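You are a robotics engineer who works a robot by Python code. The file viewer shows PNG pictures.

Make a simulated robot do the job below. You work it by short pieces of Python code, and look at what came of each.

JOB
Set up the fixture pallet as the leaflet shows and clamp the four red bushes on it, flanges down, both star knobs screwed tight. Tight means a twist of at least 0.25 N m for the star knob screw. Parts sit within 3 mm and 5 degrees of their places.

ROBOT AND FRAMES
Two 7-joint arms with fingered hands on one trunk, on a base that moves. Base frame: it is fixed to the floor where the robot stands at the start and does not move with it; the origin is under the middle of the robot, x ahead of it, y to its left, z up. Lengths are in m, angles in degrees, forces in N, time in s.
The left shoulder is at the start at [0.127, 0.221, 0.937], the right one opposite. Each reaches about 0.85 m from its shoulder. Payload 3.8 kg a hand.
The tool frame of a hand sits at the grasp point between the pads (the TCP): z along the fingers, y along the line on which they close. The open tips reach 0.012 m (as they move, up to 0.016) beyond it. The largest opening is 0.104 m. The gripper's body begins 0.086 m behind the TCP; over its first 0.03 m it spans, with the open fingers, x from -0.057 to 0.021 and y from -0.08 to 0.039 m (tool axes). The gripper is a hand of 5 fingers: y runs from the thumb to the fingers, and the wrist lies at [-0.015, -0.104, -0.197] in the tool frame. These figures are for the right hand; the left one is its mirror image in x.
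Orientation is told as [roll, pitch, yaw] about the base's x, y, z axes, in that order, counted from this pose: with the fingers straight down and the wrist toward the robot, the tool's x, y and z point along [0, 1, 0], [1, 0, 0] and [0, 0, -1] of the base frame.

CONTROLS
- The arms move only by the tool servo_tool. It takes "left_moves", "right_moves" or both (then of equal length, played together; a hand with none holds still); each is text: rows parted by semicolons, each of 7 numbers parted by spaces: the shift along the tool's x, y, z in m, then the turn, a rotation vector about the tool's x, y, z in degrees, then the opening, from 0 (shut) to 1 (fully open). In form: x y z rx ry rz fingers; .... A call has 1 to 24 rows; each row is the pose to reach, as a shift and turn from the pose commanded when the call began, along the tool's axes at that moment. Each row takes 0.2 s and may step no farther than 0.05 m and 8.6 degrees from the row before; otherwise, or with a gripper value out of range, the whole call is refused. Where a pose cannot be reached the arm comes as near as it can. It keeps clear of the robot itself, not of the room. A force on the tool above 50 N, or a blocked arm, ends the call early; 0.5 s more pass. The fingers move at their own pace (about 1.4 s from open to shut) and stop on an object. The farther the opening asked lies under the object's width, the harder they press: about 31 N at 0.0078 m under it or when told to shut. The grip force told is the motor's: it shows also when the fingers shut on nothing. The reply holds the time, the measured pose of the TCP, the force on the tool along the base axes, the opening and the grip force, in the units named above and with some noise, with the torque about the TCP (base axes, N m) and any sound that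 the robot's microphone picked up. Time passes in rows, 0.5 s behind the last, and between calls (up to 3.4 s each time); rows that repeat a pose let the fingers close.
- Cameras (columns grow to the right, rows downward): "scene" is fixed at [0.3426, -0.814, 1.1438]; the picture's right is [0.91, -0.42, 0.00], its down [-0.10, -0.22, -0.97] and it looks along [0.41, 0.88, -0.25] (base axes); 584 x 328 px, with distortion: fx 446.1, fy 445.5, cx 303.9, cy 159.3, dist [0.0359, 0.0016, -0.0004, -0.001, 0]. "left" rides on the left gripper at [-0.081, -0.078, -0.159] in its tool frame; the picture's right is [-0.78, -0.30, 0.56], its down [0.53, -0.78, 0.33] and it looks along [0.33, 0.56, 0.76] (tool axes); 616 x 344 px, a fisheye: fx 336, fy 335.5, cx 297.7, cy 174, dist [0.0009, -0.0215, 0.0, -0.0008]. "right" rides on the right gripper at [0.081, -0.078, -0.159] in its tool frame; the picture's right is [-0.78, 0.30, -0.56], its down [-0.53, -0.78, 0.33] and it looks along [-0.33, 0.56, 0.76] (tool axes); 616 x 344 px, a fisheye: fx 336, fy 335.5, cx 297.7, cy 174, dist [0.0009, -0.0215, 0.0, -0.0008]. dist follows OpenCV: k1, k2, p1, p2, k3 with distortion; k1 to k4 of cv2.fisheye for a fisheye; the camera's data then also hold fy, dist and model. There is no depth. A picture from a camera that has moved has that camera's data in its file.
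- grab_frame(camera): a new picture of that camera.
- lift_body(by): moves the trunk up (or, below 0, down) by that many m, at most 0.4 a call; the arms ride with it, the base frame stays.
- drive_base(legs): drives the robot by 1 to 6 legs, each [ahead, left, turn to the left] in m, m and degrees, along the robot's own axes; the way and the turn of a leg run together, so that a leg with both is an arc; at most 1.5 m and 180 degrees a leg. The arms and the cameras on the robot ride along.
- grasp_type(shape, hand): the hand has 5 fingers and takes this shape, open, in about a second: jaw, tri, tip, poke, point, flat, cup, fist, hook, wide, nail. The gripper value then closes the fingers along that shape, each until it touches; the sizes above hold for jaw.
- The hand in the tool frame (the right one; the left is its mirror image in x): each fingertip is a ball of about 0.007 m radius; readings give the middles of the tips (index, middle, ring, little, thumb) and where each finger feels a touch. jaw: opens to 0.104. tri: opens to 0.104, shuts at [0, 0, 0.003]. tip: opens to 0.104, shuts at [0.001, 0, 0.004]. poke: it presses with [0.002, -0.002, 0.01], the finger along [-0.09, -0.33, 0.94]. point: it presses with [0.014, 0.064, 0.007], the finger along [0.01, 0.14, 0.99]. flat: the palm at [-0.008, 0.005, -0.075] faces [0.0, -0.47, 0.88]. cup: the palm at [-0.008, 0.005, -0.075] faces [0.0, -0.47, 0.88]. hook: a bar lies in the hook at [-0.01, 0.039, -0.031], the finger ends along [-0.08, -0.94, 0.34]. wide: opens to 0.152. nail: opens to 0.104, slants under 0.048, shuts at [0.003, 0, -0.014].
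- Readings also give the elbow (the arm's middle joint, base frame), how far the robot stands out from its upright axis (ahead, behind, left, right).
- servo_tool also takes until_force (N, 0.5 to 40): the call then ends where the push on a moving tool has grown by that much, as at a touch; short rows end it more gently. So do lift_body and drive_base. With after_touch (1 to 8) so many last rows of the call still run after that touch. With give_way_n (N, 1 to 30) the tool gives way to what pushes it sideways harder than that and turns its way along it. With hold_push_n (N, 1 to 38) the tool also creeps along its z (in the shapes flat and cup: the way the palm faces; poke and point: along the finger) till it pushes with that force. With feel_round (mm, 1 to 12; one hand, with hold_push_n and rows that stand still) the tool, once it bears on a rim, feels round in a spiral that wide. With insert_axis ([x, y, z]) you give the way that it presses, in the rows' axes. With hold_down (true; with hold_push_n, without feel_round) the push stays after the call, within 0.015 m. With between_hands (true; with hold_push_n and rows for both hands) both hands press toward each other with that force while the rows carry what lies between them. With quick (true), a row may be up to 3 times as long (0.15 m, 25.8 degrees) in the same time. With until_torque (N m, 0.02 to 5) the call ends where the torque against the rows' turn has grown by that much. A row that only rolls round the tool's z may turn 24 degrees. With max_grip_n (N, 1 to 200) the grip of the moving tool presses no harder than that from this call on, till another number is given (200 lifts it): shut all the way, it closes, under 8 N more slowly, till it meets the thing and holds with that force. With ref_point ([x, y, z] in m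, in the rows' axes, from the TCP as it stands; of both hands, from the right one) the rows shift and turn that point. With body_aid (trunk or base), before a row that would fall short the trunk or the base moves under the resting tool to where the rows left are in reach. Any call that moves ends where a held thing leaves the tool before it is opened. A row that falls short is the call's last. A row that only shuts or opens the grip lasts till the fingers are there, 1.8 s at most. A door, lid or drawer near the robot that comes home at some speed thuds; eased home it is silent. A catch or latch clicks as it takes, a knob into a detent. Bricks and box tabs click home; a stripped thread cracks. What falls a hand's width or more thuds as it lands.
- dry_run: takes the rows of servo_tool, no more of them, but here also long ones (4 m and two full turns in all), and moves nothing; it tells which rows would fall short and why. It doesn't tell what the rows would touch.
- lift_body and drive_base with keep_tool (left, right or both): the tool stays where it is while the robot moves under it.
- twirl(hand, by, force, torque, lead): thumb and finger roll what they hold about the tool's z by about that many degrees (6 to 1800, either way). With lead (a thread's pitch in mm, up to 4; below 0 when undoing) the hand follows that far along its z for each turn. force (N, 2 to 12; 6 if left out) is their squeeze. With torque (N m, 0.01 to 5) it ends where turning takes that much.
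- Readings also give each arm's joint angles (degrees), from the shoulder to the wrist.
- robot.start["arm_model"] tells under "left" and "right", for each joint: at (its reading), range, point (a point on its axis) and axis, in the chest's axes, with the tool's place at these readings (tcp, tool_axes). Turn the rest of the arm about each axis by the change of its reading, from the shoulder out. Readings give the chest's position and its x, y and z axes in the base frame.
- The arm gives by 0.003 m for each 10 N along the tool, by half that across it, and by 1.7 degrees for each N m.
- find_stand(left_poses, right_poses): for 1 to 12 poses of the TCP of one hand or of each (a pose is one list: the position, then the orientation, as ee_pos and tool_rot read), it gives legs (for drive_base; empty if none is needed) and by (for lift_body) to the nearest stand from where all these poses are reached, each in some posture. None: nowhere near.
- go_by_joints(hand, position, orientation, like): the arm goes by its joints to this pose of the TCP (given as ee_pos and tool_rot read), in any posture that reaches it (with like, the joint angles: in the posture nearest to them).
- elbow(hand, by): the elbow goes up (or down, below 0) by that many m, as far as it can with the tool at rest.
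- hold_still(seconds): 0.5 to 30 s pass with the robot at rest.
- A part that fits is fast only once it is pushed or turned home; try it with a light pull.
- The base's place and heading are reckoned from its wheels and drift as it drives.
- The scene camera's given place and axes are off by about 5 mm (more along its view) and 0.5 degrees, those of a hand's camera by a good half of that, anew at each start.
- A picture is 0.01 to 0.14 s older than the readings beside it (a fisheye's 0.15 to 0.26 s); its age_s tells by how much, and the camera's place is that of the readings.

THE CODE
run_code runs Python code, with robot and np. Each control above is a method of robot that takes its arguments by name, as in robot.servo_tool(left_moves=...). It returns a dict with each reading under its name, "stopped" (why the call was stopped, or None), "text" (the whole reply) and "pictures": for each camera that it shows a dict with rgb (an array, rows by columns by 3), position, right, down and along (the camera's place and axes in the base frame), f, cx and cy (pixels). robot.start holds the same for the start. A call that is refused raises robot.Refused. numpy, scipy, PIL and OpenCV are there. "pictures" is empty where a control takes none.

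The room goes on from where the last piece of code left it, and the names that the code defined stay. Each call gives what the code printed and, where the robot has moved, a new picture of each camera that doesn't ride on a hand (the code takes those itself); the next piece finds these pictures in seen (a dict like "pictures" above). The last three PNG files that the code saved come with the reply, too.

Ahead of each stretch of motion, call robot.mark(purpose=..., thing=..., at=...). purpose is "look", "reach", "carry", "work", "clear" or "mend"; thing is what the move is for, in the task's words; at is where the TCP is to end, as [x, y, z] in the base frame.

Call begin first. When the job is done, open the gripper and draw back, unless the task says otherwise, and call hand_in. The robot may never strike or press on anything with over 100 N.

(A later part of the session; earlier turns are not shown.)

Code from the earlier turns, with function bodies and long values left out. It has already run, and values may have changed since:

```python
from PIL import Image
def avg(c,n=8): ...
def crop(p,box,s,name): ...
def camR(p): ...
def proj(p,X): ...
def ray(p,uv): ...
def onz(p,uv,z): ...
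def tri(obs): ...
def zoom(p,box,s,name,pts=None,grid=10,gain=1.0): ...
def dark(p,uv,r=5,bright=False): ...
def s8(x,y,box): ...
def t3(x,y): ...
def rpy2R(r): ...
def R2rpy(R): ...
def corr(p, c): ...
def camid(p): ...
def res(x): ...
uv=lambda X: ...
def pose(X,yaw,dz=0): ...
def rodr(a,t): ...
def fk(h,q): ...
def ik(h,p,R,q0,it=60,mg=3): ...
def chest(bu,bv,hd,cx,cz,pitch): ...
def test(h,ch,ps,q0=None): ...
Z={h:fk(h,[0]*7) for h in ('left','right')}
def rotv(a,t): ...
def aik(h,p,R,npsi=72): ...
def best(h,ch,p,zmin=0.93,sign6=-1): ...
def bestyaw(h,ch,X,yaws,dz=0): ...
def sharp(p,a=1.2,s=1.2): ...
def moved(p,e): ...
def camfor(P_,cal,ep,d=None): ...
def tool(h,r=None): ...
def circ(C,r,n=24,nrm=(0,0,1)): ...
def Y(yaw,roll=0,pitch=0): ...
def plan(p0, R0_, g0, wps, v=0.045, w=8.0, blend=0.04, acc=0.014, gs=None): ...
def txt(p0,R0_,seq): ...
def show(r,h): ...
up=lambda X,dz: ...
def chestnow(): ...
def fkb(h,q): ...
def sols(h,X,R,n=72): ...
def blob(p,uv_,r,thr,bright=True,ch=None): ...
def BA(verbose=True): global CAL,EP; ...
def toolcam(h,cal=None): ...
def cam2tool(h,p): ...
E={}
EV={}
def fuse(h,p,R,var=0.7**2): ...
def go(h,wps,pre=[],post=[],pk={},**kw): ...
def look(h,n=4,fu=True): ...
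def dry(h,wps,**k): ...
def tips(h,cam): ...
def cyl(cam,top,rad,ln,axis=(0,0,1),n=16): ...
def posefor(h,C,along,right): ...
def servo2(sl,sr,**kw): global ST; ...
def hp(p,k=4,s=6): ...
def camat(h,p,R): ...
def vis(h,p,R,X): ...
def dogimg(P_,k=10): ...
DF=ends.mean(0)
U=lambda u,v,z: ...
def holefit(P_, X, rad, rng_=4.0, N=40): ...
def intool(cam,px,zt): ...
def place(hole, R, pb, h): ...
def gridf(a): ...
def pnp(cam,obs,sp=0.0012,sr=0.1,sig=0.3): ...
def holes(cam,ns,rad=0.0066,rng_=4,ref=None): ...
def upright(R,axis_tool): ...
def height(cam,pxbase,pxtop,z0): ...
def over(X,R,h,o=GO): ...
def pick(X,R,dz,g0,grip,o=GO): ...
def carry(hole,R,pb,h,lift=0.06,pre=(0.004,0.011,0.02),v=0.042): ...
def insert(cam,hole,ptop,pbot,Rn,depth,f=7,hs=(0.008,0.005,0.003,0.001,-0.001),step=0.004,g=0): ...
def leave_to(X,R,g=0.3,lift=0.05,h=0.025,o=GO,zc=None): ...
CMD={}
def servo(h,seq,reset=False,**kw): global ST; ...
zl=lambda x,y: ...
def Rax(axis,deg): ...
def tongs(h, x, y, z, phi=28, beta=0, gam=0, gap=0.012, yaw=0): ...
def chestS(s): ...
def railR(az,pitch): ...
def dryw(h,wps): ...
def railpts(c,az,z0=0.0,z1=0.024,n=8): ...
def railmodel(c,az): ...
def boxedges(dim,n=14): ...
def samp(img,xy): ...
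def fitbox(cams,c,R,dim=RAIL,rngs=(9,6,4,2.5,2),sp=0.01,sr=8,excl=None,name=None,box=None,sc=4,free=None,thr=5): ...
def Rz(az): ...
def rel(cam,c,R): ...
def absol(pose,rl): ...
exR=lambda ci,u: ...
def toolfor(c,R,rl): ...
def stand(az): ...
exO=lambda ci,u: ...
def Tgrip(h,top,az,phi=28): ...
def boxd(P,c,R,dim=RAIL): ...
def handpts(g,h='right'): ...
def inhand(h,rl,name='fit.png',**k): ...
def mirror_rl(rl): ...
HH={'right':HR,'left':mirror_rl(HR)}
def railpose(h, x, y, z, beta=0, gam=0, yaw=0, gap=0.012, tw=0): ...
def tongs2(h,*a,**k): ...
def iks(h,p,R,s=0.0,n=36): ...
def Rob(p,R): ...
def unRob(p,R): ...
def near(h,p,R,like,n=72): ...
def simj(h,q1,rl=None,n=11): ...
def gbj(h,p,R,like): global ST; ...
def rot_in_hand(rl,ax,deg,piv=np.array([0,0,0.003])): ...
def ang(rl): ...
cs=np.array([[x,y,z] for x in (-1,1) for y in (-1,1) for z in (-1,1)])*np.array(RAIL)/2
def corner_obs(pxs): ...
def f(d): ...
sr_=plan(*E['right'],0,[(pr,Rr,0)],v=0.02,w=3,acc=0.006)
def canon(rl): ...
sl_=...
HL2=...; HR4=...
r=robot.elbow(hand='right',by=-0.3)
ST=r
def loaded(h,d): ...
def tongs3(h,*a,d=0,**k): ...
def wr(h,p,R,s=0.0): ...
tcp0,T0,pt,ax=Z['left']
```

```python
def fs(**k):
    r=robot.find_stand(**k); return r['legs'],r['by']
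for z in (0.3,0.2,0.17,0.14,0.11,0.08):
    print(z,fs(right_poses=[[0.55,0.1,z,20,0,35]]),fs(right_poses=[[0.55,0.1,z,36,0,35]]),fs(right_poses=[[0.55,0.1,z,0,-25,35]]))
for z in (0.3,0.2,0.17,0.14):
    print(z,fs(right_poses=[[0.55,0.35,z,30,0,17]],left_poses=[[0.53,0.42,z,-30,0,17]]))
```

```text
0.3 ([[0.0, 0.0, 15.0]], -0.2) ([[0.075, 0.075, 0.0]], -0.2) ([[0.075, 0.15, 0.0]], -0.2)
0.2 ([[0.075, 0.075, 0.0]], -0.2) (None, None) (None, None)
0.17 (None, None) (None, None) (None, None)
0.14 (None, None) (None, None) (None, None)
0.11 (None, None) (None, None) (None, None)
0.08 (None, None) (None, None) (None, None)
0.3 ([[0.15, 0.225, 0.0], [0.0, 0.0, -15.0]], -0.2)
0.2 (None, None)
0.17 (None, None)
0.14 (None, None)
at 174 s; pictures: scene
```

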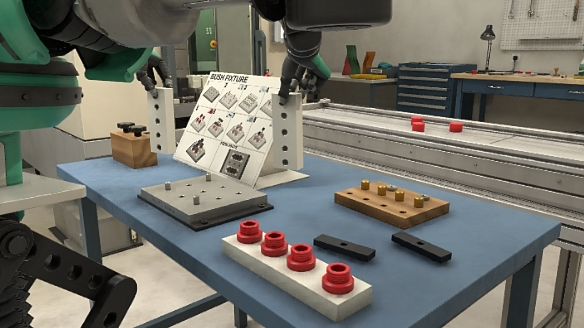

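```python
def leg_to(X,hd):
    x,y,h0=ST['robot x, y, heading']; d=(Rz(-h0)@(np.r_[X[:2],0]-np.array([x,y,0])))[:2]; th=np.radians(hd-h0)
    V=np.eye(2) if abs(th)<1e-6 else np.array([[np.sin(th),-(1-np.cos(th))],[1-np.cos(th),np.sin(th)]])/th
    return [float(v) for v in np.linalg.solve(V,d)]+[float(hd-h0)]
def sync():
    for h in ('left','right'): EV[h]=None; CMD.pop(h,None); fuse(h,*tool(h))
def drive(legs,**k):
    global ST
    r=robot.drive_base(legs=legs,**k); ST=r; sync()
    b=r['robot x, y, heading']; print('t',r['time_s'],b,uv(np.r_[b[:2],0]),r['stopped'],'F',r['left_force'],r['right_force'],'out',r['stands out']); return r
lg=leg_to(U(-0.12,0.125,0),17.2); print(lg)
tgt=U(-0.12+0.47,0.125+0.12,1.03)
robot.mark(purpose="mend",thing="dropped dowel",at=[float(x) for x in tgt])
r=drive([lg]); print(r['text'])
for h in ('left','right'):
    c=look(h,3); Image.fromarray(c['rgb'].astype(np.uint8)).resize((1232,688),Image.LANCZOS).save(h[0]+'.png')
```

```text
[-0.23532053526701407, 0.29052243174616704, -18.400000000000002]
t 177.6 [-0.1476, 0.0832, 17.5] [-0.1164  0.1231  0.    ] None F [-0.3, -0.1, -2.3] [0.6, 0.3, -2.8] out [0.524, 0.367, 0.547, 0.582]
time_s: 177.6
left_ee_pos: [0.2635, 0.3445, 1.0338]
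left_tool_rot: [-23.6, 0.2, 18.3]
left_force: [-0.3, -0.1, -2.3]
left_ft_torque: [0.0, -0.01, 0.01]
left_finger_gap: 0.0179
left_gripper_force: 24.0
left_shape: tri
left_fingertips: [[-0.0093, 0.0149, 0.004], [0.0085, 0.0166, 0.0027], [0.0249, -0.0056, -0.0662], [0.0375, -0.0045, -0.0695], [-0.0001, -0.0171, 0.0015]]
left_touch: [[-0.01, 0.011, 0.0033], [0.0087, 0.0122, 0.0032], -, -, [0.0005, -0.0155, -0.001]]
left_joint angles: [60.0, 63.1, -48.3, 128.1, 61.2, -69.5, 68.1]
left_elbow: [-0.1221, 0.5855, 1.1207]
right_ee_pos: [0.3703, 0.0105, 1.044]
right_tool_rot: [29.7, -6.0, 14.1]
right_force: [0.6, 0.3, -2.8]
right_ft_torque: [0.01, -0.01, 0.02]
right_finger_gap: 0.0196
right_gripper_force: 24.7
right_shape: tri
right_fingertips: [[0.008, 0.0149, 0.002], [-0.0084, 0.014, 0.0029], [-0.0251, -0.0031, -0.0665], [-0.0373, -0.0049, -0.0708], [0.0, -0.0161, 0.0017]]
right_touch: [[0.0076, 0.0112, 0.0017], [-0.0088, 0.0099, 0.0014], -, -, [-0.0006, -0.0163, -0.0005]]
right_joint angles: [-7.8, 93.3, 13.1, 128.7, 76.9, -38.3, 59.2]
right_elbow: [0.0742, -0.3857, 1.2053]
trunk travel left (down, up): [-0.266, 0.19]
robot x, y, heading: [-0.1476, 0.0832, 17.5]
stands out: [0.524, 0.367, 0.547, 0.582]
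chest position: [-0.1469, 0.083, 1.1946]
chest axes: [[0.9497, 0.2977, -0.097], [-0.2991, 0.9542, 0.0003], [0.0926, 0.0287, 0.9953]]
at 178 s; pictures: scene, l.png, r.png
```

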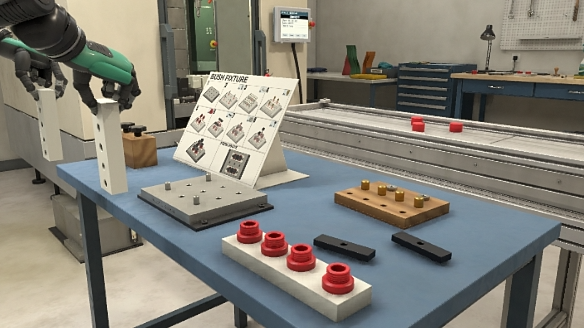

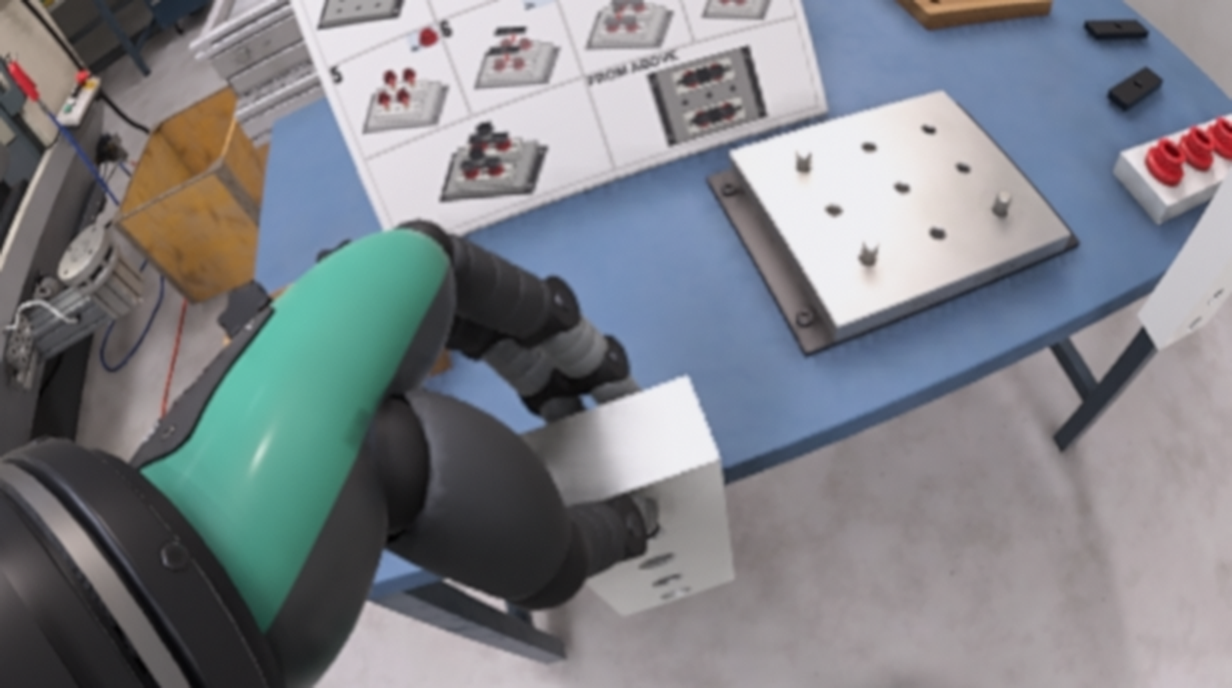

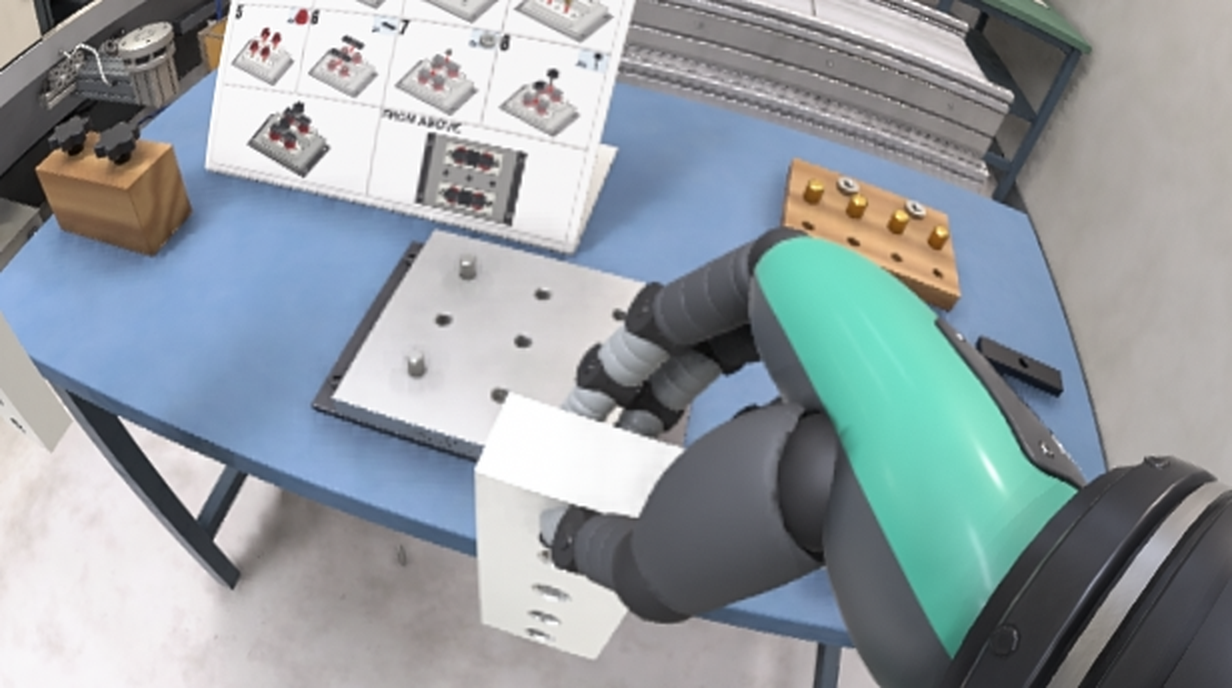

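```python
cam=look('right',6)
ob=holes(cam,['h11','h12','h21'],rng_=6)
zoom(cam,(180,255,225,300),14,'fit.png',pts=proj(cam,np.array([np.r_[DF[:2],0.006]])))
print(uv(onz(cam,(201,277.5),0.006)))
def Tp(h,*a,**k): return Rob(*tongs2(h,*a,**k))
def wpl(h,roll_in):
    s=1 if h=='left' else -1
    return [Tp(h,0.445,s*0.15,0.80,beta=-roll_in*0.3)+(0,),Tp(h,0.44,s*0.17,0.62,beta=-roll_in)+(0,),Tp(h,0.44,s*0.18,0.46,beta=-roll_in)+(0,)]
sl_=plan(*E['left'],0,wpl('left',15)); sr_=plan(*E['right'],0,wpl('right',25)); print(len(sl_),len(sr_))
def dry2(sl,sr):
    n=max(len(sl),len(sr)); sl=list(sl)+[sl[-1]]*(n-len(sl)); sr=list(sr)+[sr[-1]]*(n-len(sr))
    d=robot.dry_run(left_moves=txt(*E['left'],sl),right_moves=txt(*E['right'],sr))['text']
    d='\n'.join(l for l in d.split('\n') if 'fingertips at' not in l); print(d); return 'every row' in d
dry2(sl_,sr_)
```

```text
h11 [1.6 1.1] 6.2 0.28 40
   h12 [1.1 0.9] 5.7 0.28 40
   h21 [1.1 1.8] 5.6 0.34 40
Traceback (most recent call last):
  File "code107", line 5, in <module>
    print(uv(onz(cam,(201,277.5),0.006)))
          ~~^^^^^^^^^^^^^^^^^^^^^^^^^^^^
  File "code6", line 3, in <lambda>
    uv=lambda X: np.array([np.dot(X,eu),np.dot(X,ev),X[2]])
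                                                     ~^^^
IndexError: index 2 is out of bounds for axis 0 with size 1
at 178 s; pictures: fit.png
```

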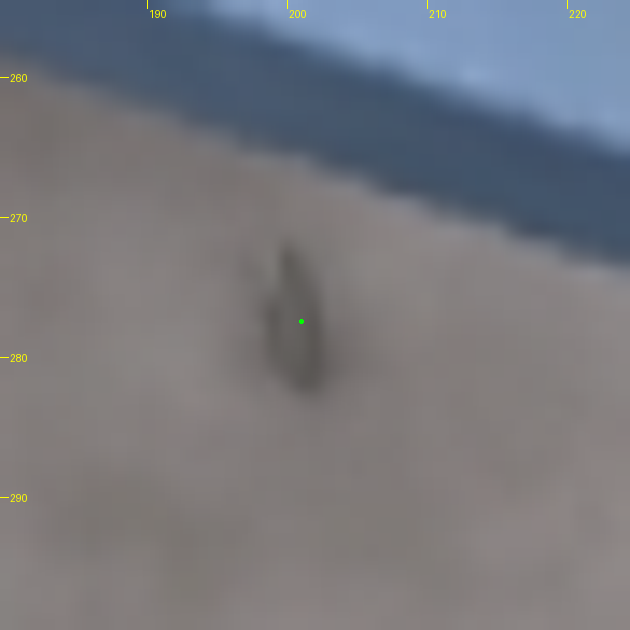

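```python
def Tp(h,*a,**k): return Rob(*tongs2(h,*a,**k))
def wpl(h,roll_in):
    s=1 if h=='left' else -1
    return [Tp(h,0.445,s*0.15,0.80,beta=-roll_in*0.3)+(0,),Tp(h,0.44,s*0.17,0.62,beta=-roll_in)+(0,),Tp(h,0.44,s*0.18,0.46,beta=-roll_in)+(0,)]
sl_=plan(*E['left'],0,wpl('left',15)); sr_=plan(*E['right'],0,wpl('right',25)); print(len(sl_),len(sr_))
def dry2(sl,sr):
    n=max(len(sl),len(sr)); sl=list(sl)+[sl[-1]]*(n-len(sl)); sr=list(sr)+[sr[-1]]*(n-len(sr))
    d=robot.dry_run(left_moves=txt(*E['left'],sl),right_moves=txt(*E['right'],sr))['text']
    d='\n'.join(l for l in d.split('\n') if 'fingertips at' not in l); print(d); return 'every row' in d
dry2(sl_,sr_)
for h,s in (('left',sl_),('right',sr_)):
    Q,El,mg=sols(h,*s[-1][:2],12)
    for q,e,m in zip(Q,El,mg): print(h,q.round(0),unRob(e,np.eye(3))[0].round(2),m.round(0))
```

```text
13 13
right hand would fall short: row 8, 9, 10, 11, 12, 13 (row 8: joint 1, 2 at its end (1 is at the shoulder); short by 0.019 m and 2.0 degrees; another posture of the arm reaches the last pose; with body_aid the robot looks for a place from which the rows are in reach)
left [ -4.   0.   0.  87.  11. -38.  -3.] [0.02 0.22 0.9 ] 23.0
left [ -0.  21. -22.  87.   7. -35.  30.] [0.04 0.32 0.91] 44.0
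left [ 14.  39. -50.  87.   1. -33.  64.] [0.1  0.39 0.95] 57.0
left [ 42.  46. -90.  87.  -5. -34. 100.] [0.17 0.41 1.01] 57.0
left [  70.   39. -130.   87.  -10.  -37.  133.] [0.25 0.39 1.07] 17.0
right [ -6.  -2.  -3.  86.   5. -32.  -4.] [ 0.01 -0.21  0.9 ] 21.0
right [  67.   35. -128.   86.  -13.  -43.  129.] [ 0.25 -0.37  1.05] 19.0
right [ 40.  42. -90.  86. -13. -38. 100.] [ 0.17 -0.4   1.  ] 57.0
right [ 14.  35. -53.  86. -10. -34.  68.] [ 0.1  -0.37  0.94] 58.0
right [ -1.  18. -25.  86.  -3. -32.  33.] [ 0.04 -0.3   0.91] 41.0
at 178 s; pictures: scene
```

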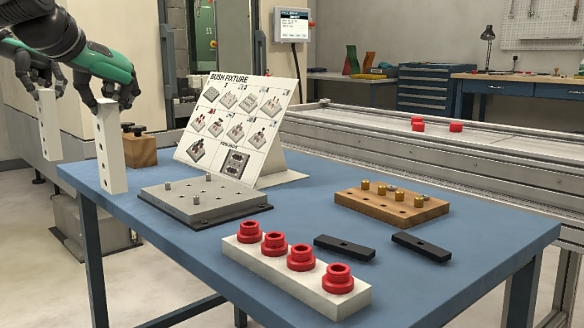

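```python
r=robot.elbow(hand='right',by=-0.13); ST=r; show(r,'right'); print(r['right_elbow']); sync()
sl_=plan(*E['left'],0,wpl('left',15)); sr_=plan(*E['right'],0,wpl('right',25)); print(len(sl_),len(sr_))
dry2(sl_,sr_)
```

```text
t 178.4 right [0.3716 0.0101 1.0445] [29.7, -6.1, 14.1] F [0.4, -0.5, -2.7] T [0.03, 0.0, 0.0] gap 0.0195 grip 23.6 q [-7.3, 92.8, 13.4, 128.9, 77.2, -39.0, 58.9] stopped: None
    right_touch: [[0.0075, 0.0107, 0.0022], [-0.0104, 0.0109, 0.0017], -, -, [-0.0018, -0.0155, 0.0]]
    right hand out of reach, approached as far as the arm can: row 1
[0.0768, -0.3819, 1.1999]
13 13
right hand would fall short: row 8, 9, 10, 11, 12, 13 (row 8: joint 1, 2 at its end (1 is at the shoulder); short by 0.017 m and 2.0 degrees; another posture of the arm reaches the last pose; with body_aid the robot looks for a place from which the rows are in reach)
at 178 s; pictures: scene
```

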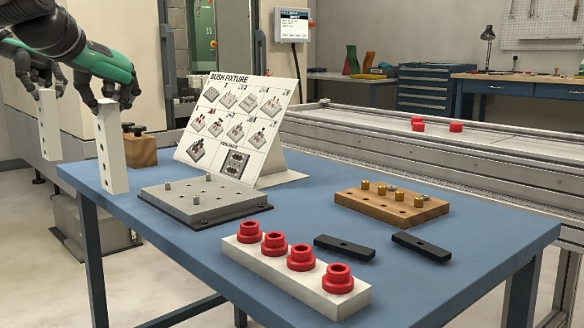

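```python
for zt,b in ((0.46,-25),(0.62,-20),(0.75,-10)):
    pw,Rw=Tp('right',0.44,-0.18,zt,beta=b)
    q1=near('right',pw,Rw,[0,25,-15,100,20,-50,30]); print(q1.round(0)); simj('right',q1,HH['right'],n=7)
```

```text
[ -2.  15. -21.  87.  -2. -32.  27.]
0.0 [ 0.357 -0.099  1.045] 1.045 [30. -6. 14.] wrist [ 0.23 -0.2   1.2 ] 1.2 elb [-0.04 -0.39  1.2 ] 1.2 tip [ 0.352 -0.099  0.9  ] 0.900 tilt 1
0.2 [ 0.392 -0.162  0.996] 0.996 [ 29. -11.   8.] wrist [ 0.24 -0.25  1.14] 1.14 elb [-0.06 -0.39  1.14] 1.14 tip [ 0.399 -0.167  0.852] 0.852 tilt 4
0.3 [ 0.405 -0.205  0.92 ] 0.92 [ 25. -13.   4.] wrist [ 0.25 -0.27  1.06] 1.06 elb [-0.07 -0.37  1.07] 1.07 tip [ 0.415 -0.219  0.777] 0.777 tilt 8
0.5 [ 0.4   -0.216  0.829] 0.829 [ 21. -13.   3.] wrist [ 0.24 -0.26  0.98] 0.98 elb [-0.08 -0.33  1.01] 1.01 tip [ 0.406 -0.241  0.687] 0.687 tilt 11
0.7 [ 0.381 -0.188  0.736] 0.736 [ 15. -11.   6.] wrist [ 0.23 -0.22  0.9 ] 0.9 elb [-0.08 -0.29  0.96] 0.96 tip [ 0.38  -0.225  0.596] 0.596 tilt 15
0.8 [ 0.355 -0.122  0.656] 0.656 [10. -8. 12.] wrist [ 0.22 -0.16  0.83] 0.83 elb [-0.09 -0.23  0.93] 0.93 tip [ 0.35  -0.171  0.521] 0.521 tilt 20
1.0 [ 0.327 -0.026  0.603] 0.603 [ 5. -6. 21.] wrist [ 0.2  -0.07  0.79] 0.79 elb [-0.09 -0.17  0.9 ] 0.9 tip [ 0.325 -0.086  0.472] 0.472 tilt 25
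[ -5.  26. -15. 118.  13. -55.  27.]
0.0 [ 0.357 -0.099  1.045] 1.045 [30. -6. 14.] wrist [ 0.23 -0.2   1.2 ] 1.2 elb [-0.04 -0.39  1.2 ] 1.2 tip [ 0.352 -0.099  0.9  ] 0.900 tilt 1
0.2 [ 0.364 -0.128  0.997] 0.997 [27. -8. 13.] wrist [ 0.23 -0.22  1.15] 1.15 elb [-0.05 -0.39  1.15] 1.15 tip [ 0.364 -0.136  0.853] 0.853 tilt 3
0.3 [ 0.364 -0.143  0.944] 0.944 [24. -9. 13.] wrist [ 0.23 -0.23  1.1 ] 1.1 elb [-0.07 -0.38  1.09] 1.09 tip [ 0.365 -0.159  0.8  ] 0.800 tilt 7
0.5 [ 0.358 -0.141  0.889] 0.889 [20. -9. 13.] wrist [ 0.22 -0.21  1.05] 1.05 elb [-0.08 -0.35  1.04] 1.04 tip [ 0.358 -0.165  0.747] 0.747 tilt 10
0.7 [ 0.349 -0.121  0.837] 0.837 [17. -8. 15.] wrist [ 0.22 -0.19  1.01] 1.01 elb [-0.09 -0.32  0.99] 0.99 tip [ 0.348 -0.154  0.697] 0.697 tilt 13
0.8 [ 0.338 -0.086  0.795] 0.795 [13. -7. 17.] wrist [ 0.21 -0.15  0.97] 0.97 elb [-0.09 -0.27  0.95] 0.95 tip [ 0.335 -0.127  0.657] 0.657 tilt 17
1.0 [ 0.327 -0.038  0.765] 0.765 [10. -6. 20.] wrist [ 0.2  -0.09  0.94] 0.94 elb [-0.1  -0.22  0.92] 0.92 tip [ 0.325 -0.087  0.63 ] 0.630 tilt 20
[ -3.  36.  -1. 131.  37. -67.  30.]
0.0 [ 0.357 -0.099  1.045] 1.045 [30. -6. 14.] wrist [ 0.23 -0.2   1.2 ] 1.2 elb [-0.04 -0.39  1.2 ] 1.2 tip [ 0.352 -0.099  0.9  ] 0.900 tilt 1
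0.2 [ 0.353 -0.112  1.016] 1.016 [28. -7. 15.] wrist [ 0.22 -0.21  1.17] 1.17 elb [-0.05 -0.39  1.16] 1.16 tip [ 0.35  -0.117  0.872] 0.872 tilt 2
0.3 [ 0.348 -0.117  0.987] 0.987 [26. -7. 15.] wrist [ 0.22 -0.21  1.14] 1.14 elb [-0.06 -0.38  1.11] 1.11 tip [ 0.346 -0.127  0.843] 0.843 tilt 4
0.5 [ 0.343 -0.113  0.959] 0.959 [24. -7. 16.] wrist [ 0.21 -0.2   1.12] 1.12 elb [-0.07 -0.36  1.06] 1.06 tip [ 0.341 -0.128  0.815] 0.815 tilt 6
0.7 [ 0.338 -0.103  0.934] 0.934 [23. -7. 17.] wrist [ 0.21 -0.19  1.1 ] 1.1 elb [-0.07 -0.34  1.02] 1.02 tip [ 0.336 -0.121  0.791] 0.791 tilt 8
0.8 [ 0.332 -0.086  0.913] 0.913 [21. -7. 18.] wrist [ 0.21 -0.17  1.08] 1.08 elb [-0.08 -0.31  0.98] 0.98 tip [ 0.33  -0.108  0.77 ] 0.770 tilt 9
1.0 [ 0.327 -0.064  0.897] 0.897 [20. -7. 19.] wrist [ 0.21 -0.15  1.06] 1.06 elb [-0.08 -0.27  0.95] 0.95 tip [ 0.325 -0.088  0.755] 0.755 tilt 10
at 178 s; pictures: none, as the robot has not moved
```

```python
pw,Rw=Tp('right',0.435,-0.18,0.62,beta=-22)
q1=near('right',pw,Rw,[0,35,-25,118,18,-52,38]); print(q1.round(0))
robot.mark(purpose="mend",thing="dropped dowel",at=[float(x) for x in pw])
gbj('right',pw,Rw,q1); print(ST['right_elbow'],ST['right_fingertips'])
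HRx,cam=inhand('right',rot_in_hand(HH['right'],[0,1,0],4),rngs=(6,3,2.5,2)); print(ang(HRx))
sl_=plan(*E['left'],0,wpl('left',15)); sr_=plan(*E['right'],0,[Tp('right',0.44,-0.18,0.46,beta=-32)+(0,)],v=0.025,w=3,acc=0.006); print(len(sl_),len(sr_))
dry2(sl_,sr_)
```

```text
[ -2.  34. -23. 119.  10. -55.  38.]
t 181.0 right [0.3174 0.0622 0.7638] [8.3, -6.1, 20.7] F [-0.3, -0.5, -1.9] T [0.07, 0.0, -0.05] gap 0.0183 grip 23.8 q [-2.6, 33.5, -21.7, 118.6, 10.6, -54.8, 36.2] stopped: None
    right_touch: [[0.0076, 0.0108, 0.0033], [-0.0097, 0.0102, 0.0027], -, -, [0.0002, -0.0159, 0.0002]]
[-0.0058, -0.2635, 0.9355] [[0.007, 0.0144, 0.0026], [-0.0089, 0.0144, 0.0026], [-0.0251, -0.0031, -0.0665], [-0.0373, -0.0049, -0.0708], [0.0002, -0.0161, 0.0033]]
fitbox: shift [ 1.1 -0.8 -1.8] turn [ 0.4 -0.3 -0.1] n 75 inl 66
in hand: centre [-30.   -9.8  60.6] axis [-0.434 -0.113  0.894] tip [-63.8 -18.7 130.3] normal [ 0.061 -0.993 -0.096]
(np.float64(-25.91), np.float64(-6.5))
13 10
every row is in reach
at 181 s; pictures: scene, fit.png
```

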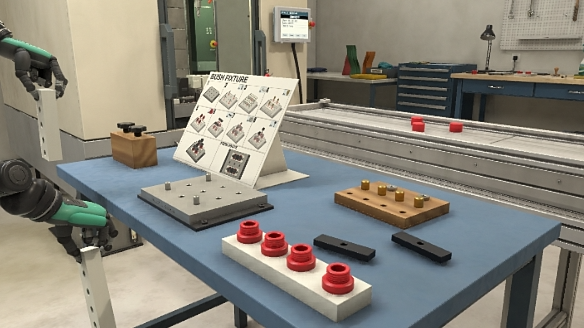

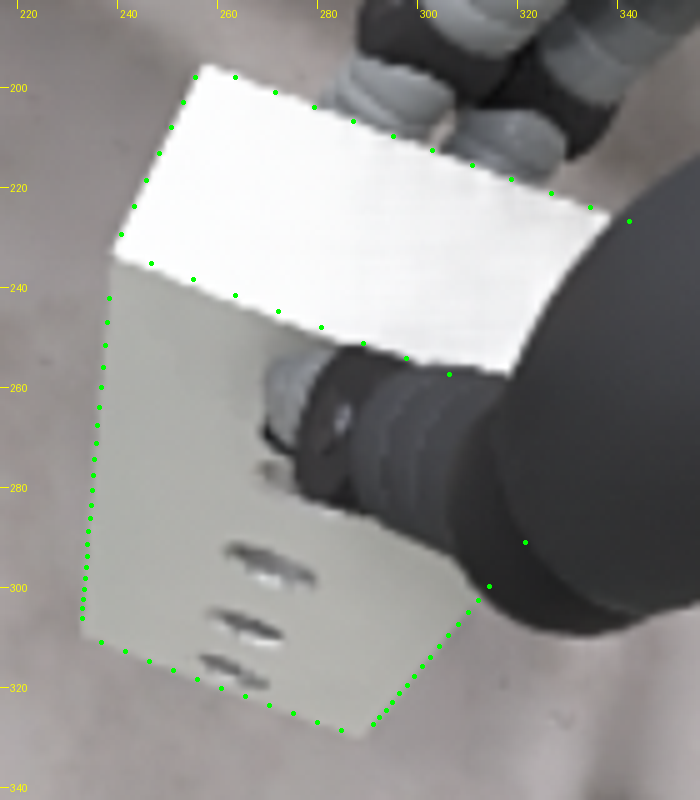

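```python
servo2(sl_,sr_); print(ST['left_elbow'],ST['right_elbow'],ST['stands out'],ST['trunk travel left (down, up)'])
for h in ('left','right'): print(h,unRob(*tool(h))[0])
```

```text
t 184.1 left [0.2219 0.3846 0.6058] [-8.8, -2.0, 17.8] F [1.0, 0.5, -2.4] T [-0.02, -0.05, 0.02] gap 0.0187 grip 23.4 q [26.1, 44.4, -67.8, 87.2, -1.9, -33.3, 81.2] stopped: None
    left_touch: [[-0.0079, 0.0111, 0.0031], [0.0084, 0.0109, 0.0028], -, -, [-0.0009, -0.0155, -0.0019]]
    left joints allow a turn about the tool's z of: [130.0, -160.0]
    right joints allow a turn about the tool's z of: [40.0, -50.0]
t 184.1 right [0.3155 0.087  0.5967] [-2.3, -5.5, 21.4] F [0.4, -0.6, -2.4] T [0.08, 0.01, 0.01] gap 0.0186 grip 24.3 q [1.7, 15.7, -29.4, 85.0, -17.2, -38.3, 40.6] stopped: None
    right_touch: [[0.0075, 0.0113, 0.0028], [-0.0101, 0.0112, 0.0018], -, -, [-0.0005, -0.0164, 0.0007]]
    left joints allow a turn about the tool's z of: [130.0, -160.0]
    right joints allow a turn about the tool's z of: [40.0, -50.0]
[-0.1426, 0.5084, 0.9805] [-0.019, -0.1776, 0.9043] [0.495, 0.367, 0.482, 0.36] [-0.264, 0.192]
left [0.443  0.1763 0.6058]
right [ 0.4428 -0.1356  0.5967]
at 184 s; pictures: scene
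```

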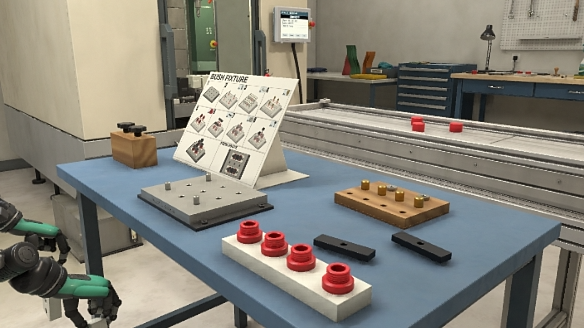

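```python
robot.mark(purpose="mend",thing="dropped dowel",at=[0.3155,0.087,0.335])
r=robot.lift_body(by=-0.264); ST=r; sync(); print(r['text'])
for h in ('left','right'): print(h,unRob(*tool(h))[0],unRob(np.array(ST[h+'_elbow']),np.eye(3))[0])
cp,cR=chestnow(); print(unRob(cp,cR), chestS(0))
HRx,cam=inhand('right',rot_in_hand(HRx,[0,1,0],3),rngs=(6,3,2.5,2)); print(ang(HRx))
HLx,caml=inhand('left',rot_in_hand(HL2,[0,1,0],-3),rngs=(6,3,2.5,2),name='fit2.png'); print(ang(HLx))
Image.fromarray(np.r_[caml['rgb'],cam['rgb']].astype(np.uint8)).resize((924,1032),Image.LANCZOS).save('lr.png')
```

```text
time_s: 187.9
left_ee_pos: [0.2214, 0.3848, 0.3429]
left_tool_rot: [-8.8, -2.0, 17.8]
left_force: [0.1, 0.1, -1.7]
left_ft_torque: [-0.01, 0.02, -0.02]
left_finger_gap: 0.0179
left_gripper_force: 24.3
left_shape: tri
left_fingertips: [[-0.0055, 0.0117, 0.0031], [0.0075, 0.0157, 0.0037], [0.0249, -0.0056, -0.0662], [0.0375, -0.0045, -0.0695], [-0.0003, -0.0162, 0.0016]]
left_touch: [[-0.009, 0.0093, 0.0006], [0.008, 0.0124, 0.0022], -, -, [-0.0009, -0.0149, -0.0008]]
left_joint angles: [4.4, 38.3, -24.0, 115.7, -4.8, -40.2, 52.4]
left_elbow: [-0.1954, 0.479, 0.6451]
right_ee_pos: [0.316, 0.0881, 0.3345]
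right_tool_rot: [-2.3, -5.7, 21.5]
right_force: [0.6, -0.1, -2.8]
right_ft_torque: [0.06, 0.03, -0.03]
right_finger_gap: 0.0181
right_gripper_force: 24.7
right_shape: tri
right_fingertips: [[0.0086, 0.0152, 0.0035], [-0.0092, 0.015, 0.0029], [-0.0251, -0.0031, -0.0665], [-0.0373, -0.0049, -0.0708], [-0.0003, -0.0157, 0.0033]]
right_touch: [[0.0093, 0.011, 0.0017], [-0.0089, 0.011, 0.0029], -, -, [0.0006, -0.0159, 0.0019]]
right_joint angles: [-2.6, 5.9, -15.7, 113.1, -20.9, -39.0, 21.7]
right_elbow: [-0.0563, -0.1429, 0.6104]
trunk travel left (down, up): [0.0, 0.456]
robot x, y, heading: [-0.1476, 0.0831, 17.5]
stands out: [0.496, 0.367, 0.471, 0.36]
chest position: [-0.0318, 0.1188, 0.8895]
chest axes: [[0.8191, 0.2567, -0.5129], [-0.2991, 0.9542, -0.0001], [0.4894, 0.1535, 0.8584]]
left [0.4426 0.1768 0.3429] [0.0735 0.392  0.6451]
right [ 0.4436 -0.1346  0.3345] [ 0.0191 -0.243   0.6104]
(array([ 0.1212, -0.0008,  0.8895]), array([[ 0.8584,  0.0017,  0.5129],
       [-0.0015,  1.    , -0.0008],
       [-0.5129, -0.0001,  0.8584]])) (array([0.1126, 0.    , 0.8939]), array([[ 0.8756,  0.    ,  0.483 ],
       [ 0.    ,  1.    ,  0.    ],
       [-0.483 ,  0.    ,  0.8756]]))
fitbox: shift [-1.3  2.8 -0.9] turn [2.  2.1 3.5] n 72 inl 69
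in hand: centre [-23.8 -10.1  62.9] axis [-0.346 -0.11   0.932] tip [-50.8 -18.7 135.6] normal [-0.006 -0.993 -0.12 ]
(np.float64(-20.37), np.float64(-6.33))
fitbox: shift [ 0.3  0.3 -0.7] turn [ 1.2  1.3 -4.9] n 70 inl 64
in hand: centre [21.7 -4.1 59.6] axis [ 0.377 -0.026  0.926] tip [ 51.1  -6.2 131.8] normal [ 0.086 -0.994 -0.063]
(np.float64(22.16), np.float64(-1.51))
at 188 s; pictures: scene, fit.png, fit2.png, lr.png
```

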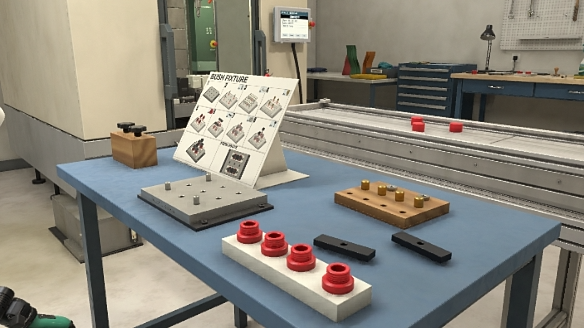

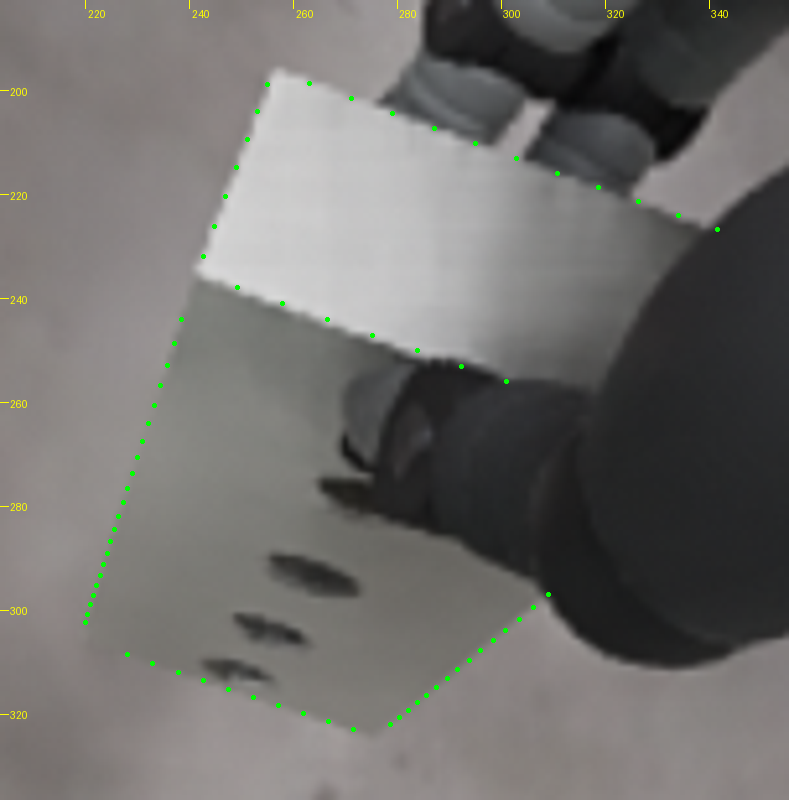

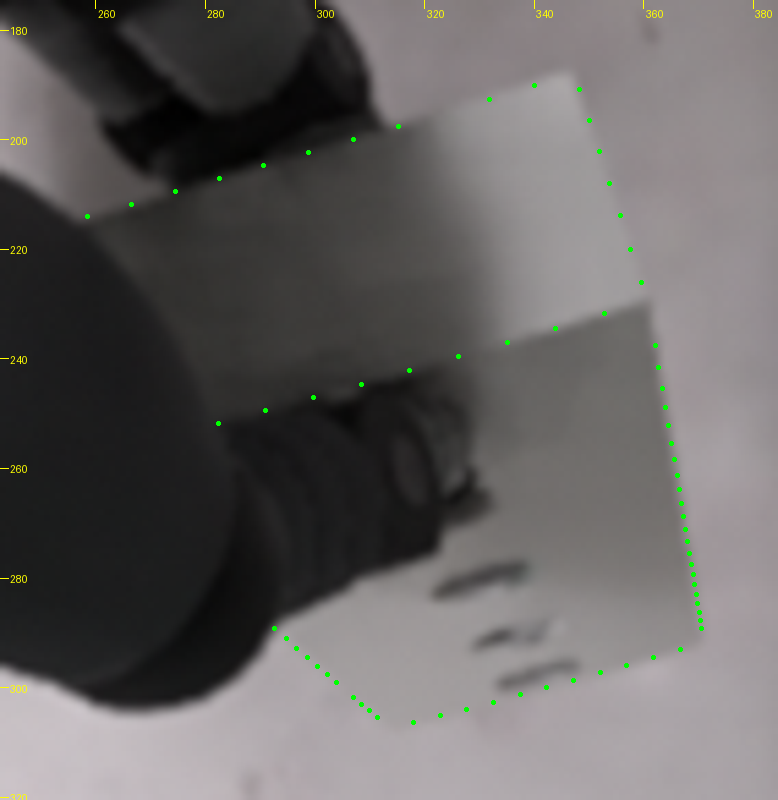

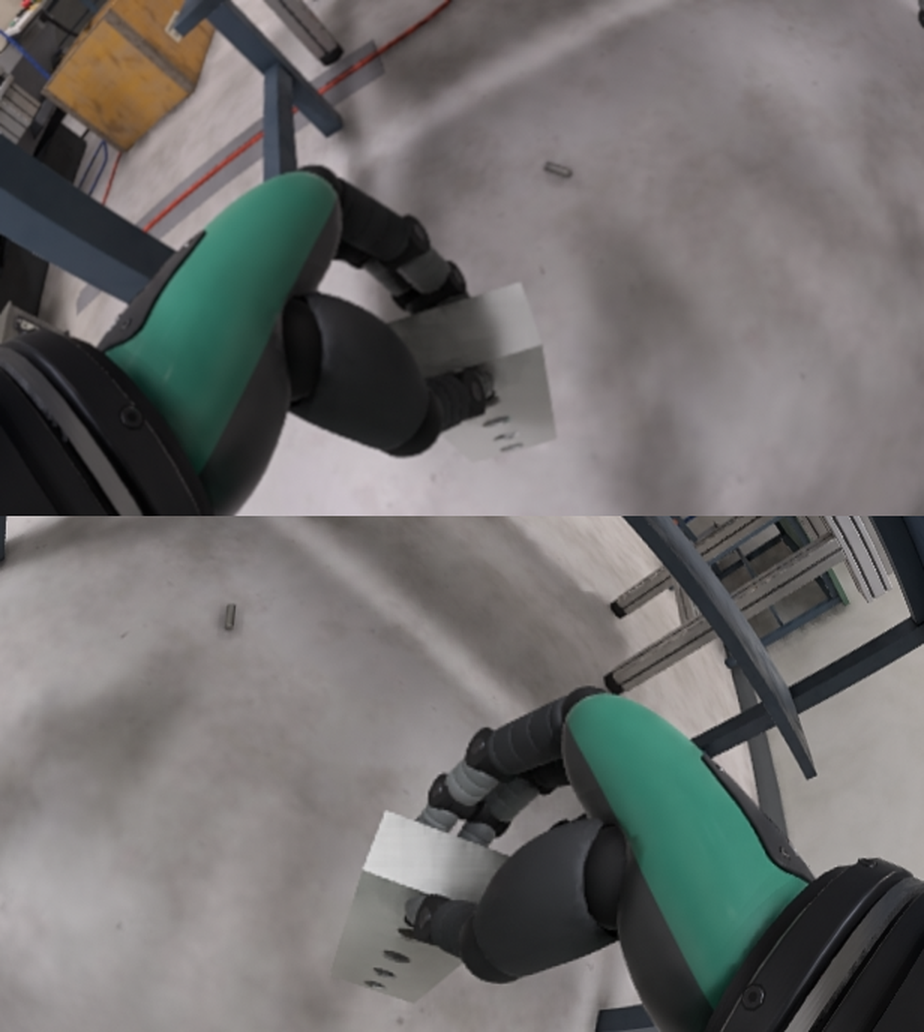

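```python
CH0=unRob(*chestnow())
def wr(h,p,R):
    tcp0,T0,pt,ax=Z[h]; cp,cR=CH0; w=p-R@T0.T@(tcp0-pt[5]); sh=cp+cR@pt[1]; return w,np.linalg.norm(w-sh)
def cylpts(c,az,L=0.0375,r=0.006,cam=None):
    a=np.array([np.cos(np.radians(az)),np.sin(np.radians(az)),0]); P=[]
    for s in (-1,1): P+=list(circ(c+s*a*L/2,r,16,a))
    return np.array(P)
DFc=np.r_[DF[:2],0.006]
ims=[]
for c_ in (caml,cam):
    u_=proj(c_,DFc)[0].astype(int); ims.append(zoom(c_,(u_[0]-20,u_[1]-20,u_[0]+20,u_[1]+20),14,'x.png',pts=proj(c_,cylpts(DFc,52)),gain=1.5))
cv_=Image.new('RGB',(1120,560)); cv_.paste(ims[0],(0,0)); cv_.paste(ims[1],(560,0)); cv_.save('fit.png')
HH['right']=HRx; HH['left']=HLx
for x in (0.40,0.43,0.46,0.49):
    for d in (0,12,18):
        a=[Rob(*tongs3(h,x,0,0.001,0,-3,d=d))+(0,) for h in ('left','right')]
        m=[Rob(*tongs3(h,x+0.02,0,0.1,0,-3,gap=0.08,d=d))+(0,) for h in ('left','right')]
        t=robot.dry_run(left_moves=txt(*E['left'],[m[0],a[0]]),right_moves=txt(*E['right'],[m[1],a[1]]))['text']
        print(x,d,[round(wr(h,*tongs3(h,x,0,0.001,0,-3,d=d))[1],3) for h in ('left','right')],' | '.join(l[:170] for l in t.split('\n') if 'fingertips at' not in l))
```

```text
0.4 0 [np.float64(0.576), np.float64(0.577)] every row is in reach
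0.4 12 [np.float64(0.591), np.float64(0.591)] every row is in reach
0.4 18 [np.float64(0.602), np.float64(0.602)] every row is in reach
0.43 0 [np.float64(0.584), np.float64(0.585)] every row is in reach
0.43 12 [np.float64(0.599), np.float64(0.599)] every row is in reach
0.43 18 [np.float64(0.61), np.float64(0.61)] every row is in reach
0.46 0 [np.float64(0.594), np.float64(0.594)] every row is in reach
0.46 12 [np.float64(0.608), np.float64(0.608)] every row is in reach
0.46 18 [np.float64(0.619), np.float64(0.619)] every row is in reach
0.49 0 [np.float64(0.605), np.float64(0.605)] every row is in reach
0.49 12 [np.float64(0.619), np.float64(0.618)] every row is in reach
0.49 18 [np.float64(0.629), np.float64(0.629)] left hand would fall short: row 2 (row 2: the arm is stretched; short by 0.01 m and 0.0 degrees; no clear posture reaches the last pose from here; with body_aid the robot | right hand would fall short: row 2 (row 2: the arm is stretched; short by 0.009 m and 0.0 degrees; no clear posture reaches the last pose from here; with body_aid the rob
at 188 s; pictures: scene, x.png, fit.png
```

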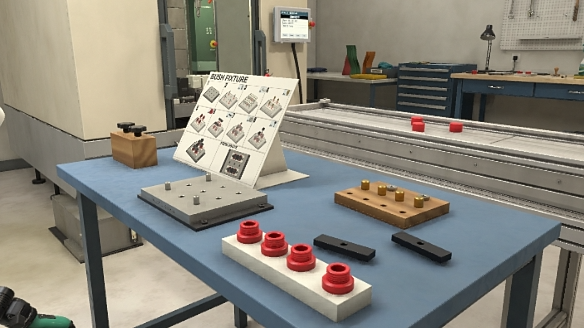

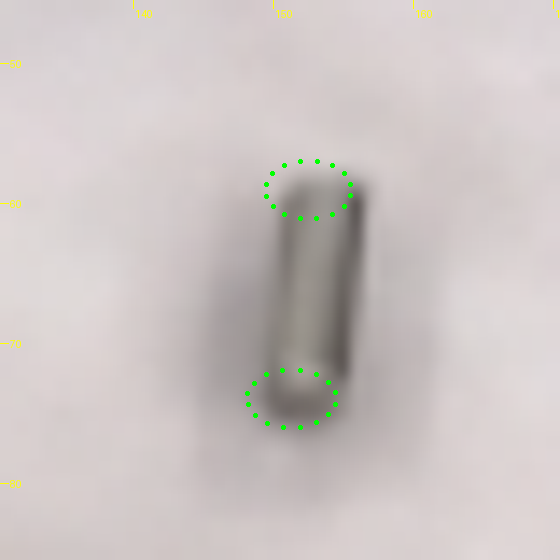

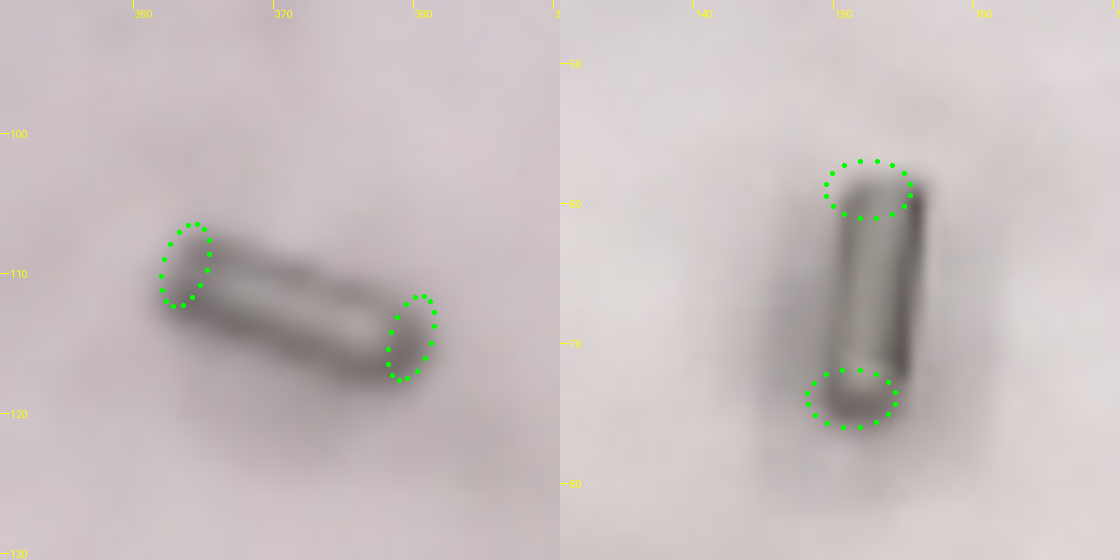

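```python
HH['left']=rot_in_hand(HLx,[0,1,0],1.5); HH['right']=rot_in_hand(HRx,[0,1,0],-4.5)
def rakepose(h,P,azd,yaw,gam,beta,clear=0.003,off=0.0):
    # rail whose near bottom edge middle lies at P (robot frame xy)
    c,R=railpose(h,0,0,0,beta,gam,yaw); m=c+R@np.array([0.078,off,0.013]); lo=(c+cs@R.T)[:,2].min()
    c=c+np.r_[P[0]-m[0],P[1]-m[1],clear-lo]; return c,R
for bu,bv in ((0.13,0.15),(0.145,0.15),(0.13,0.11)):
    D=np.array([0.657-bu,0.21-bv]); P=D+0.027*np.array([0.82,0.57]); print(bu,bv,D)
    for yaw in (35,25,15):
        o=[]
        for gam,beta in ((0,0),(-5,0),(5,0),(0,-5),(0,5),(-5,5),(-10,5)):
            w,dd=wr('left',*toolfor(*rakepose('left',P,35,yaw,gam,beta),HH['left'])); o.append('%.3f'%dd)
        print('  ',yaw,o)
```

```text
0.13 0.15 [0.527 0.06 ]
   35 ['0.626', '0.624', '0.630', '0.631', '0.621', '0.619', '0.620']
   25 ['0.623', '0.624', '0.625', '0.626', '0.620', '0.620', '0.624']
   15 ['0.623', '0.625', '0.622', '0.623', '0.622', '0.624', '0.630']
0.145 0.15 [0.512 0.06 ]
   35 ['0.620', '0.617', '0.625', '0.624', '0.615', '0.612', '0.613']
   25 ['0.617', '0.617', '0.619', '0.619', '0.614', '0.613', '0.616']
   15 ['0.617', '0.618', '0.617', '0.617', '0.616', '0.617', '0.622']
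0.13 0.11 [0.527 0.1  ]
   35 ['0.619', '0.618', '0.622', '0.622', '0.615', '0.613', '0.616']
   25 ['0.617', '0.618', '0.618', '0.618', '0.616', '0.616', '0.621']
   15 ['0.618', '0.621', '0.617', '0.617', '0.619', '0.622', '0.628']
at 188 s; pictures: none, as the robot has not moved
```

```python
D=np.array([0.517,0.086]); P=D+0.03*np.array([0.82,0.57])
pl,Rl=Rob(*toolfor(*rakepose('left',P,35,30,-4,2,clear=0.04),HH['left']))
pr,Rr=Tp('right',0.45,-0.06,0.04,0,-3,8)
sl_=plan(*E['left'],0,[(pl,Rl,0)],v=0.035,w=5,acc=0.012); sr_=plan(*E['right'],0,[(pr,Rr,0)],v=0.03,w=4,acc=0.01); print(len(sl_),len(sr_))
if dry2(sl_,sr_):
    robot.mark(purpose="mend",thing="dropped dowel",at=[float(x) for x in pl])
    servo2(sl_+[sl_[-1]],sr_)
    for h in ('left','right'): print(h,unRob(*tool(h))[0],unRob(np.array(ST[h+'_elbow']),np.eye(3))[0],ST[h+'_fingertips'])
    print(ST['stands out'],unRob(*chestnow())[0],ST['trunk travel left (down, up)'])
    HRx,cam=inhand('right',HH['right'],rngs=(6,3,2.5,2)); print(ang(HRx))
    HLx,caml=inhand('left',HH['left'],rngs=(6,3,2.5,2),name='fit2.png'); print(ang(HLx))
    Image.fromarray(np.r_[caml['rgb'],cam['rgb']].astype(np.uint8)).resize((924,1032),Image.LANCZOS).save('lr.png')
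```

```text
10 9
every row is in reach
t 190.5 left [0.3492 0.3683 0.1811] [-25.0, 2.6, 53.7] F [1.1, 0.4, -2.7] T [-0.03, -0.01, 0.01] gap 0.0173 grip 24.1 q [31.9, -0.4, -15.5, 51.7, -47.1, -19.1, 101.1] stopped: None
    left_touch: [[-0.0115, 0.0091, 0.0015], [0.0064, 0.0141, 0.0022], -, -, [0.0027, -0.0135, -0.001]]
    left joints allow a turn about the tool's z of: [20.0, 0.0]
    right joints allow a turn about the tool's z of: [20.0, -60.0]
t 190.5 right [0.3234 0.1343 0.184 ] [24.7, -3.2, 22.7] F [0.9, 0.5, -1.8] T [0.0, -0.02, -0.04] gap 0.0181 grip 24.4 q [28.3, 21.7, -42.9, 63.6, 20.3, -1.9, 33.6] stopped: None
    right_touch: [[0.0093, 0.0108, 0.0018], [-0.0098, 0.0111, 0.0028], -, -, [-0.0008, -0.0152, 0.0009]]
    left joints allow a turn about the tool's z of: [20.0, 0.0]
    right joints allow a turn about the tool's z of: [20.0, -60.0]
left [0.5596 0.1226 0.1811] [0.1892 0.2098 0.5803] [[-0.0078, 0.0103, 0.003], [0.0056, 0.0169, 0.0032], [0.0249, -0.0056, -0.0662], [0.0375, -0.0045, -0.0695], [0.0029, -0.0147, 0.0014]]
right [ 0.4646 -0.0928  0.184 ] [ 0.1653 -0.3097  0.5894] [[0.0087, 0.0142, 0.0032], [-0.0098, 0.0148, 0.0033], [-0.0251, -0.0031, -0.0665], [-0.0373, -0.0049, -0.0708], [-0.0005, -0.016, 0.0015]]
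[0.599, 0.367, 0.355, 0.389] [ 0.1204 -0.0008  0.8912] [0.0, 0.456]
fitbox: shift [-0.8  3.3 -0.2] turn [3.  0.9 1.8] n 74 inl 67
in hand: centre [-25.4  -9.6  62.4] axis [-0.37  -0.105  0.923] tip [-54.3 -17.7 134.4] normal [-0.032 -0.992 -0.125]
(np.float64(-21.84), np.float64(-6.0))
fitbox: shift [-1.6  2.5  3.9] turn [ 2.7 -0.7 -9.7] n 54 inl 51
in hand: centre [24.1 -3.2 54.3] axis [0.425 0.018 0.905] tip [ 57.3  -1.9 124.9] normal [ 0.251 -0.963 -0.099]
(np.float64(25.16), np.float64(1.0))
at 190 s; pictures: scene, fit.png, fit2.png, lr.png
```

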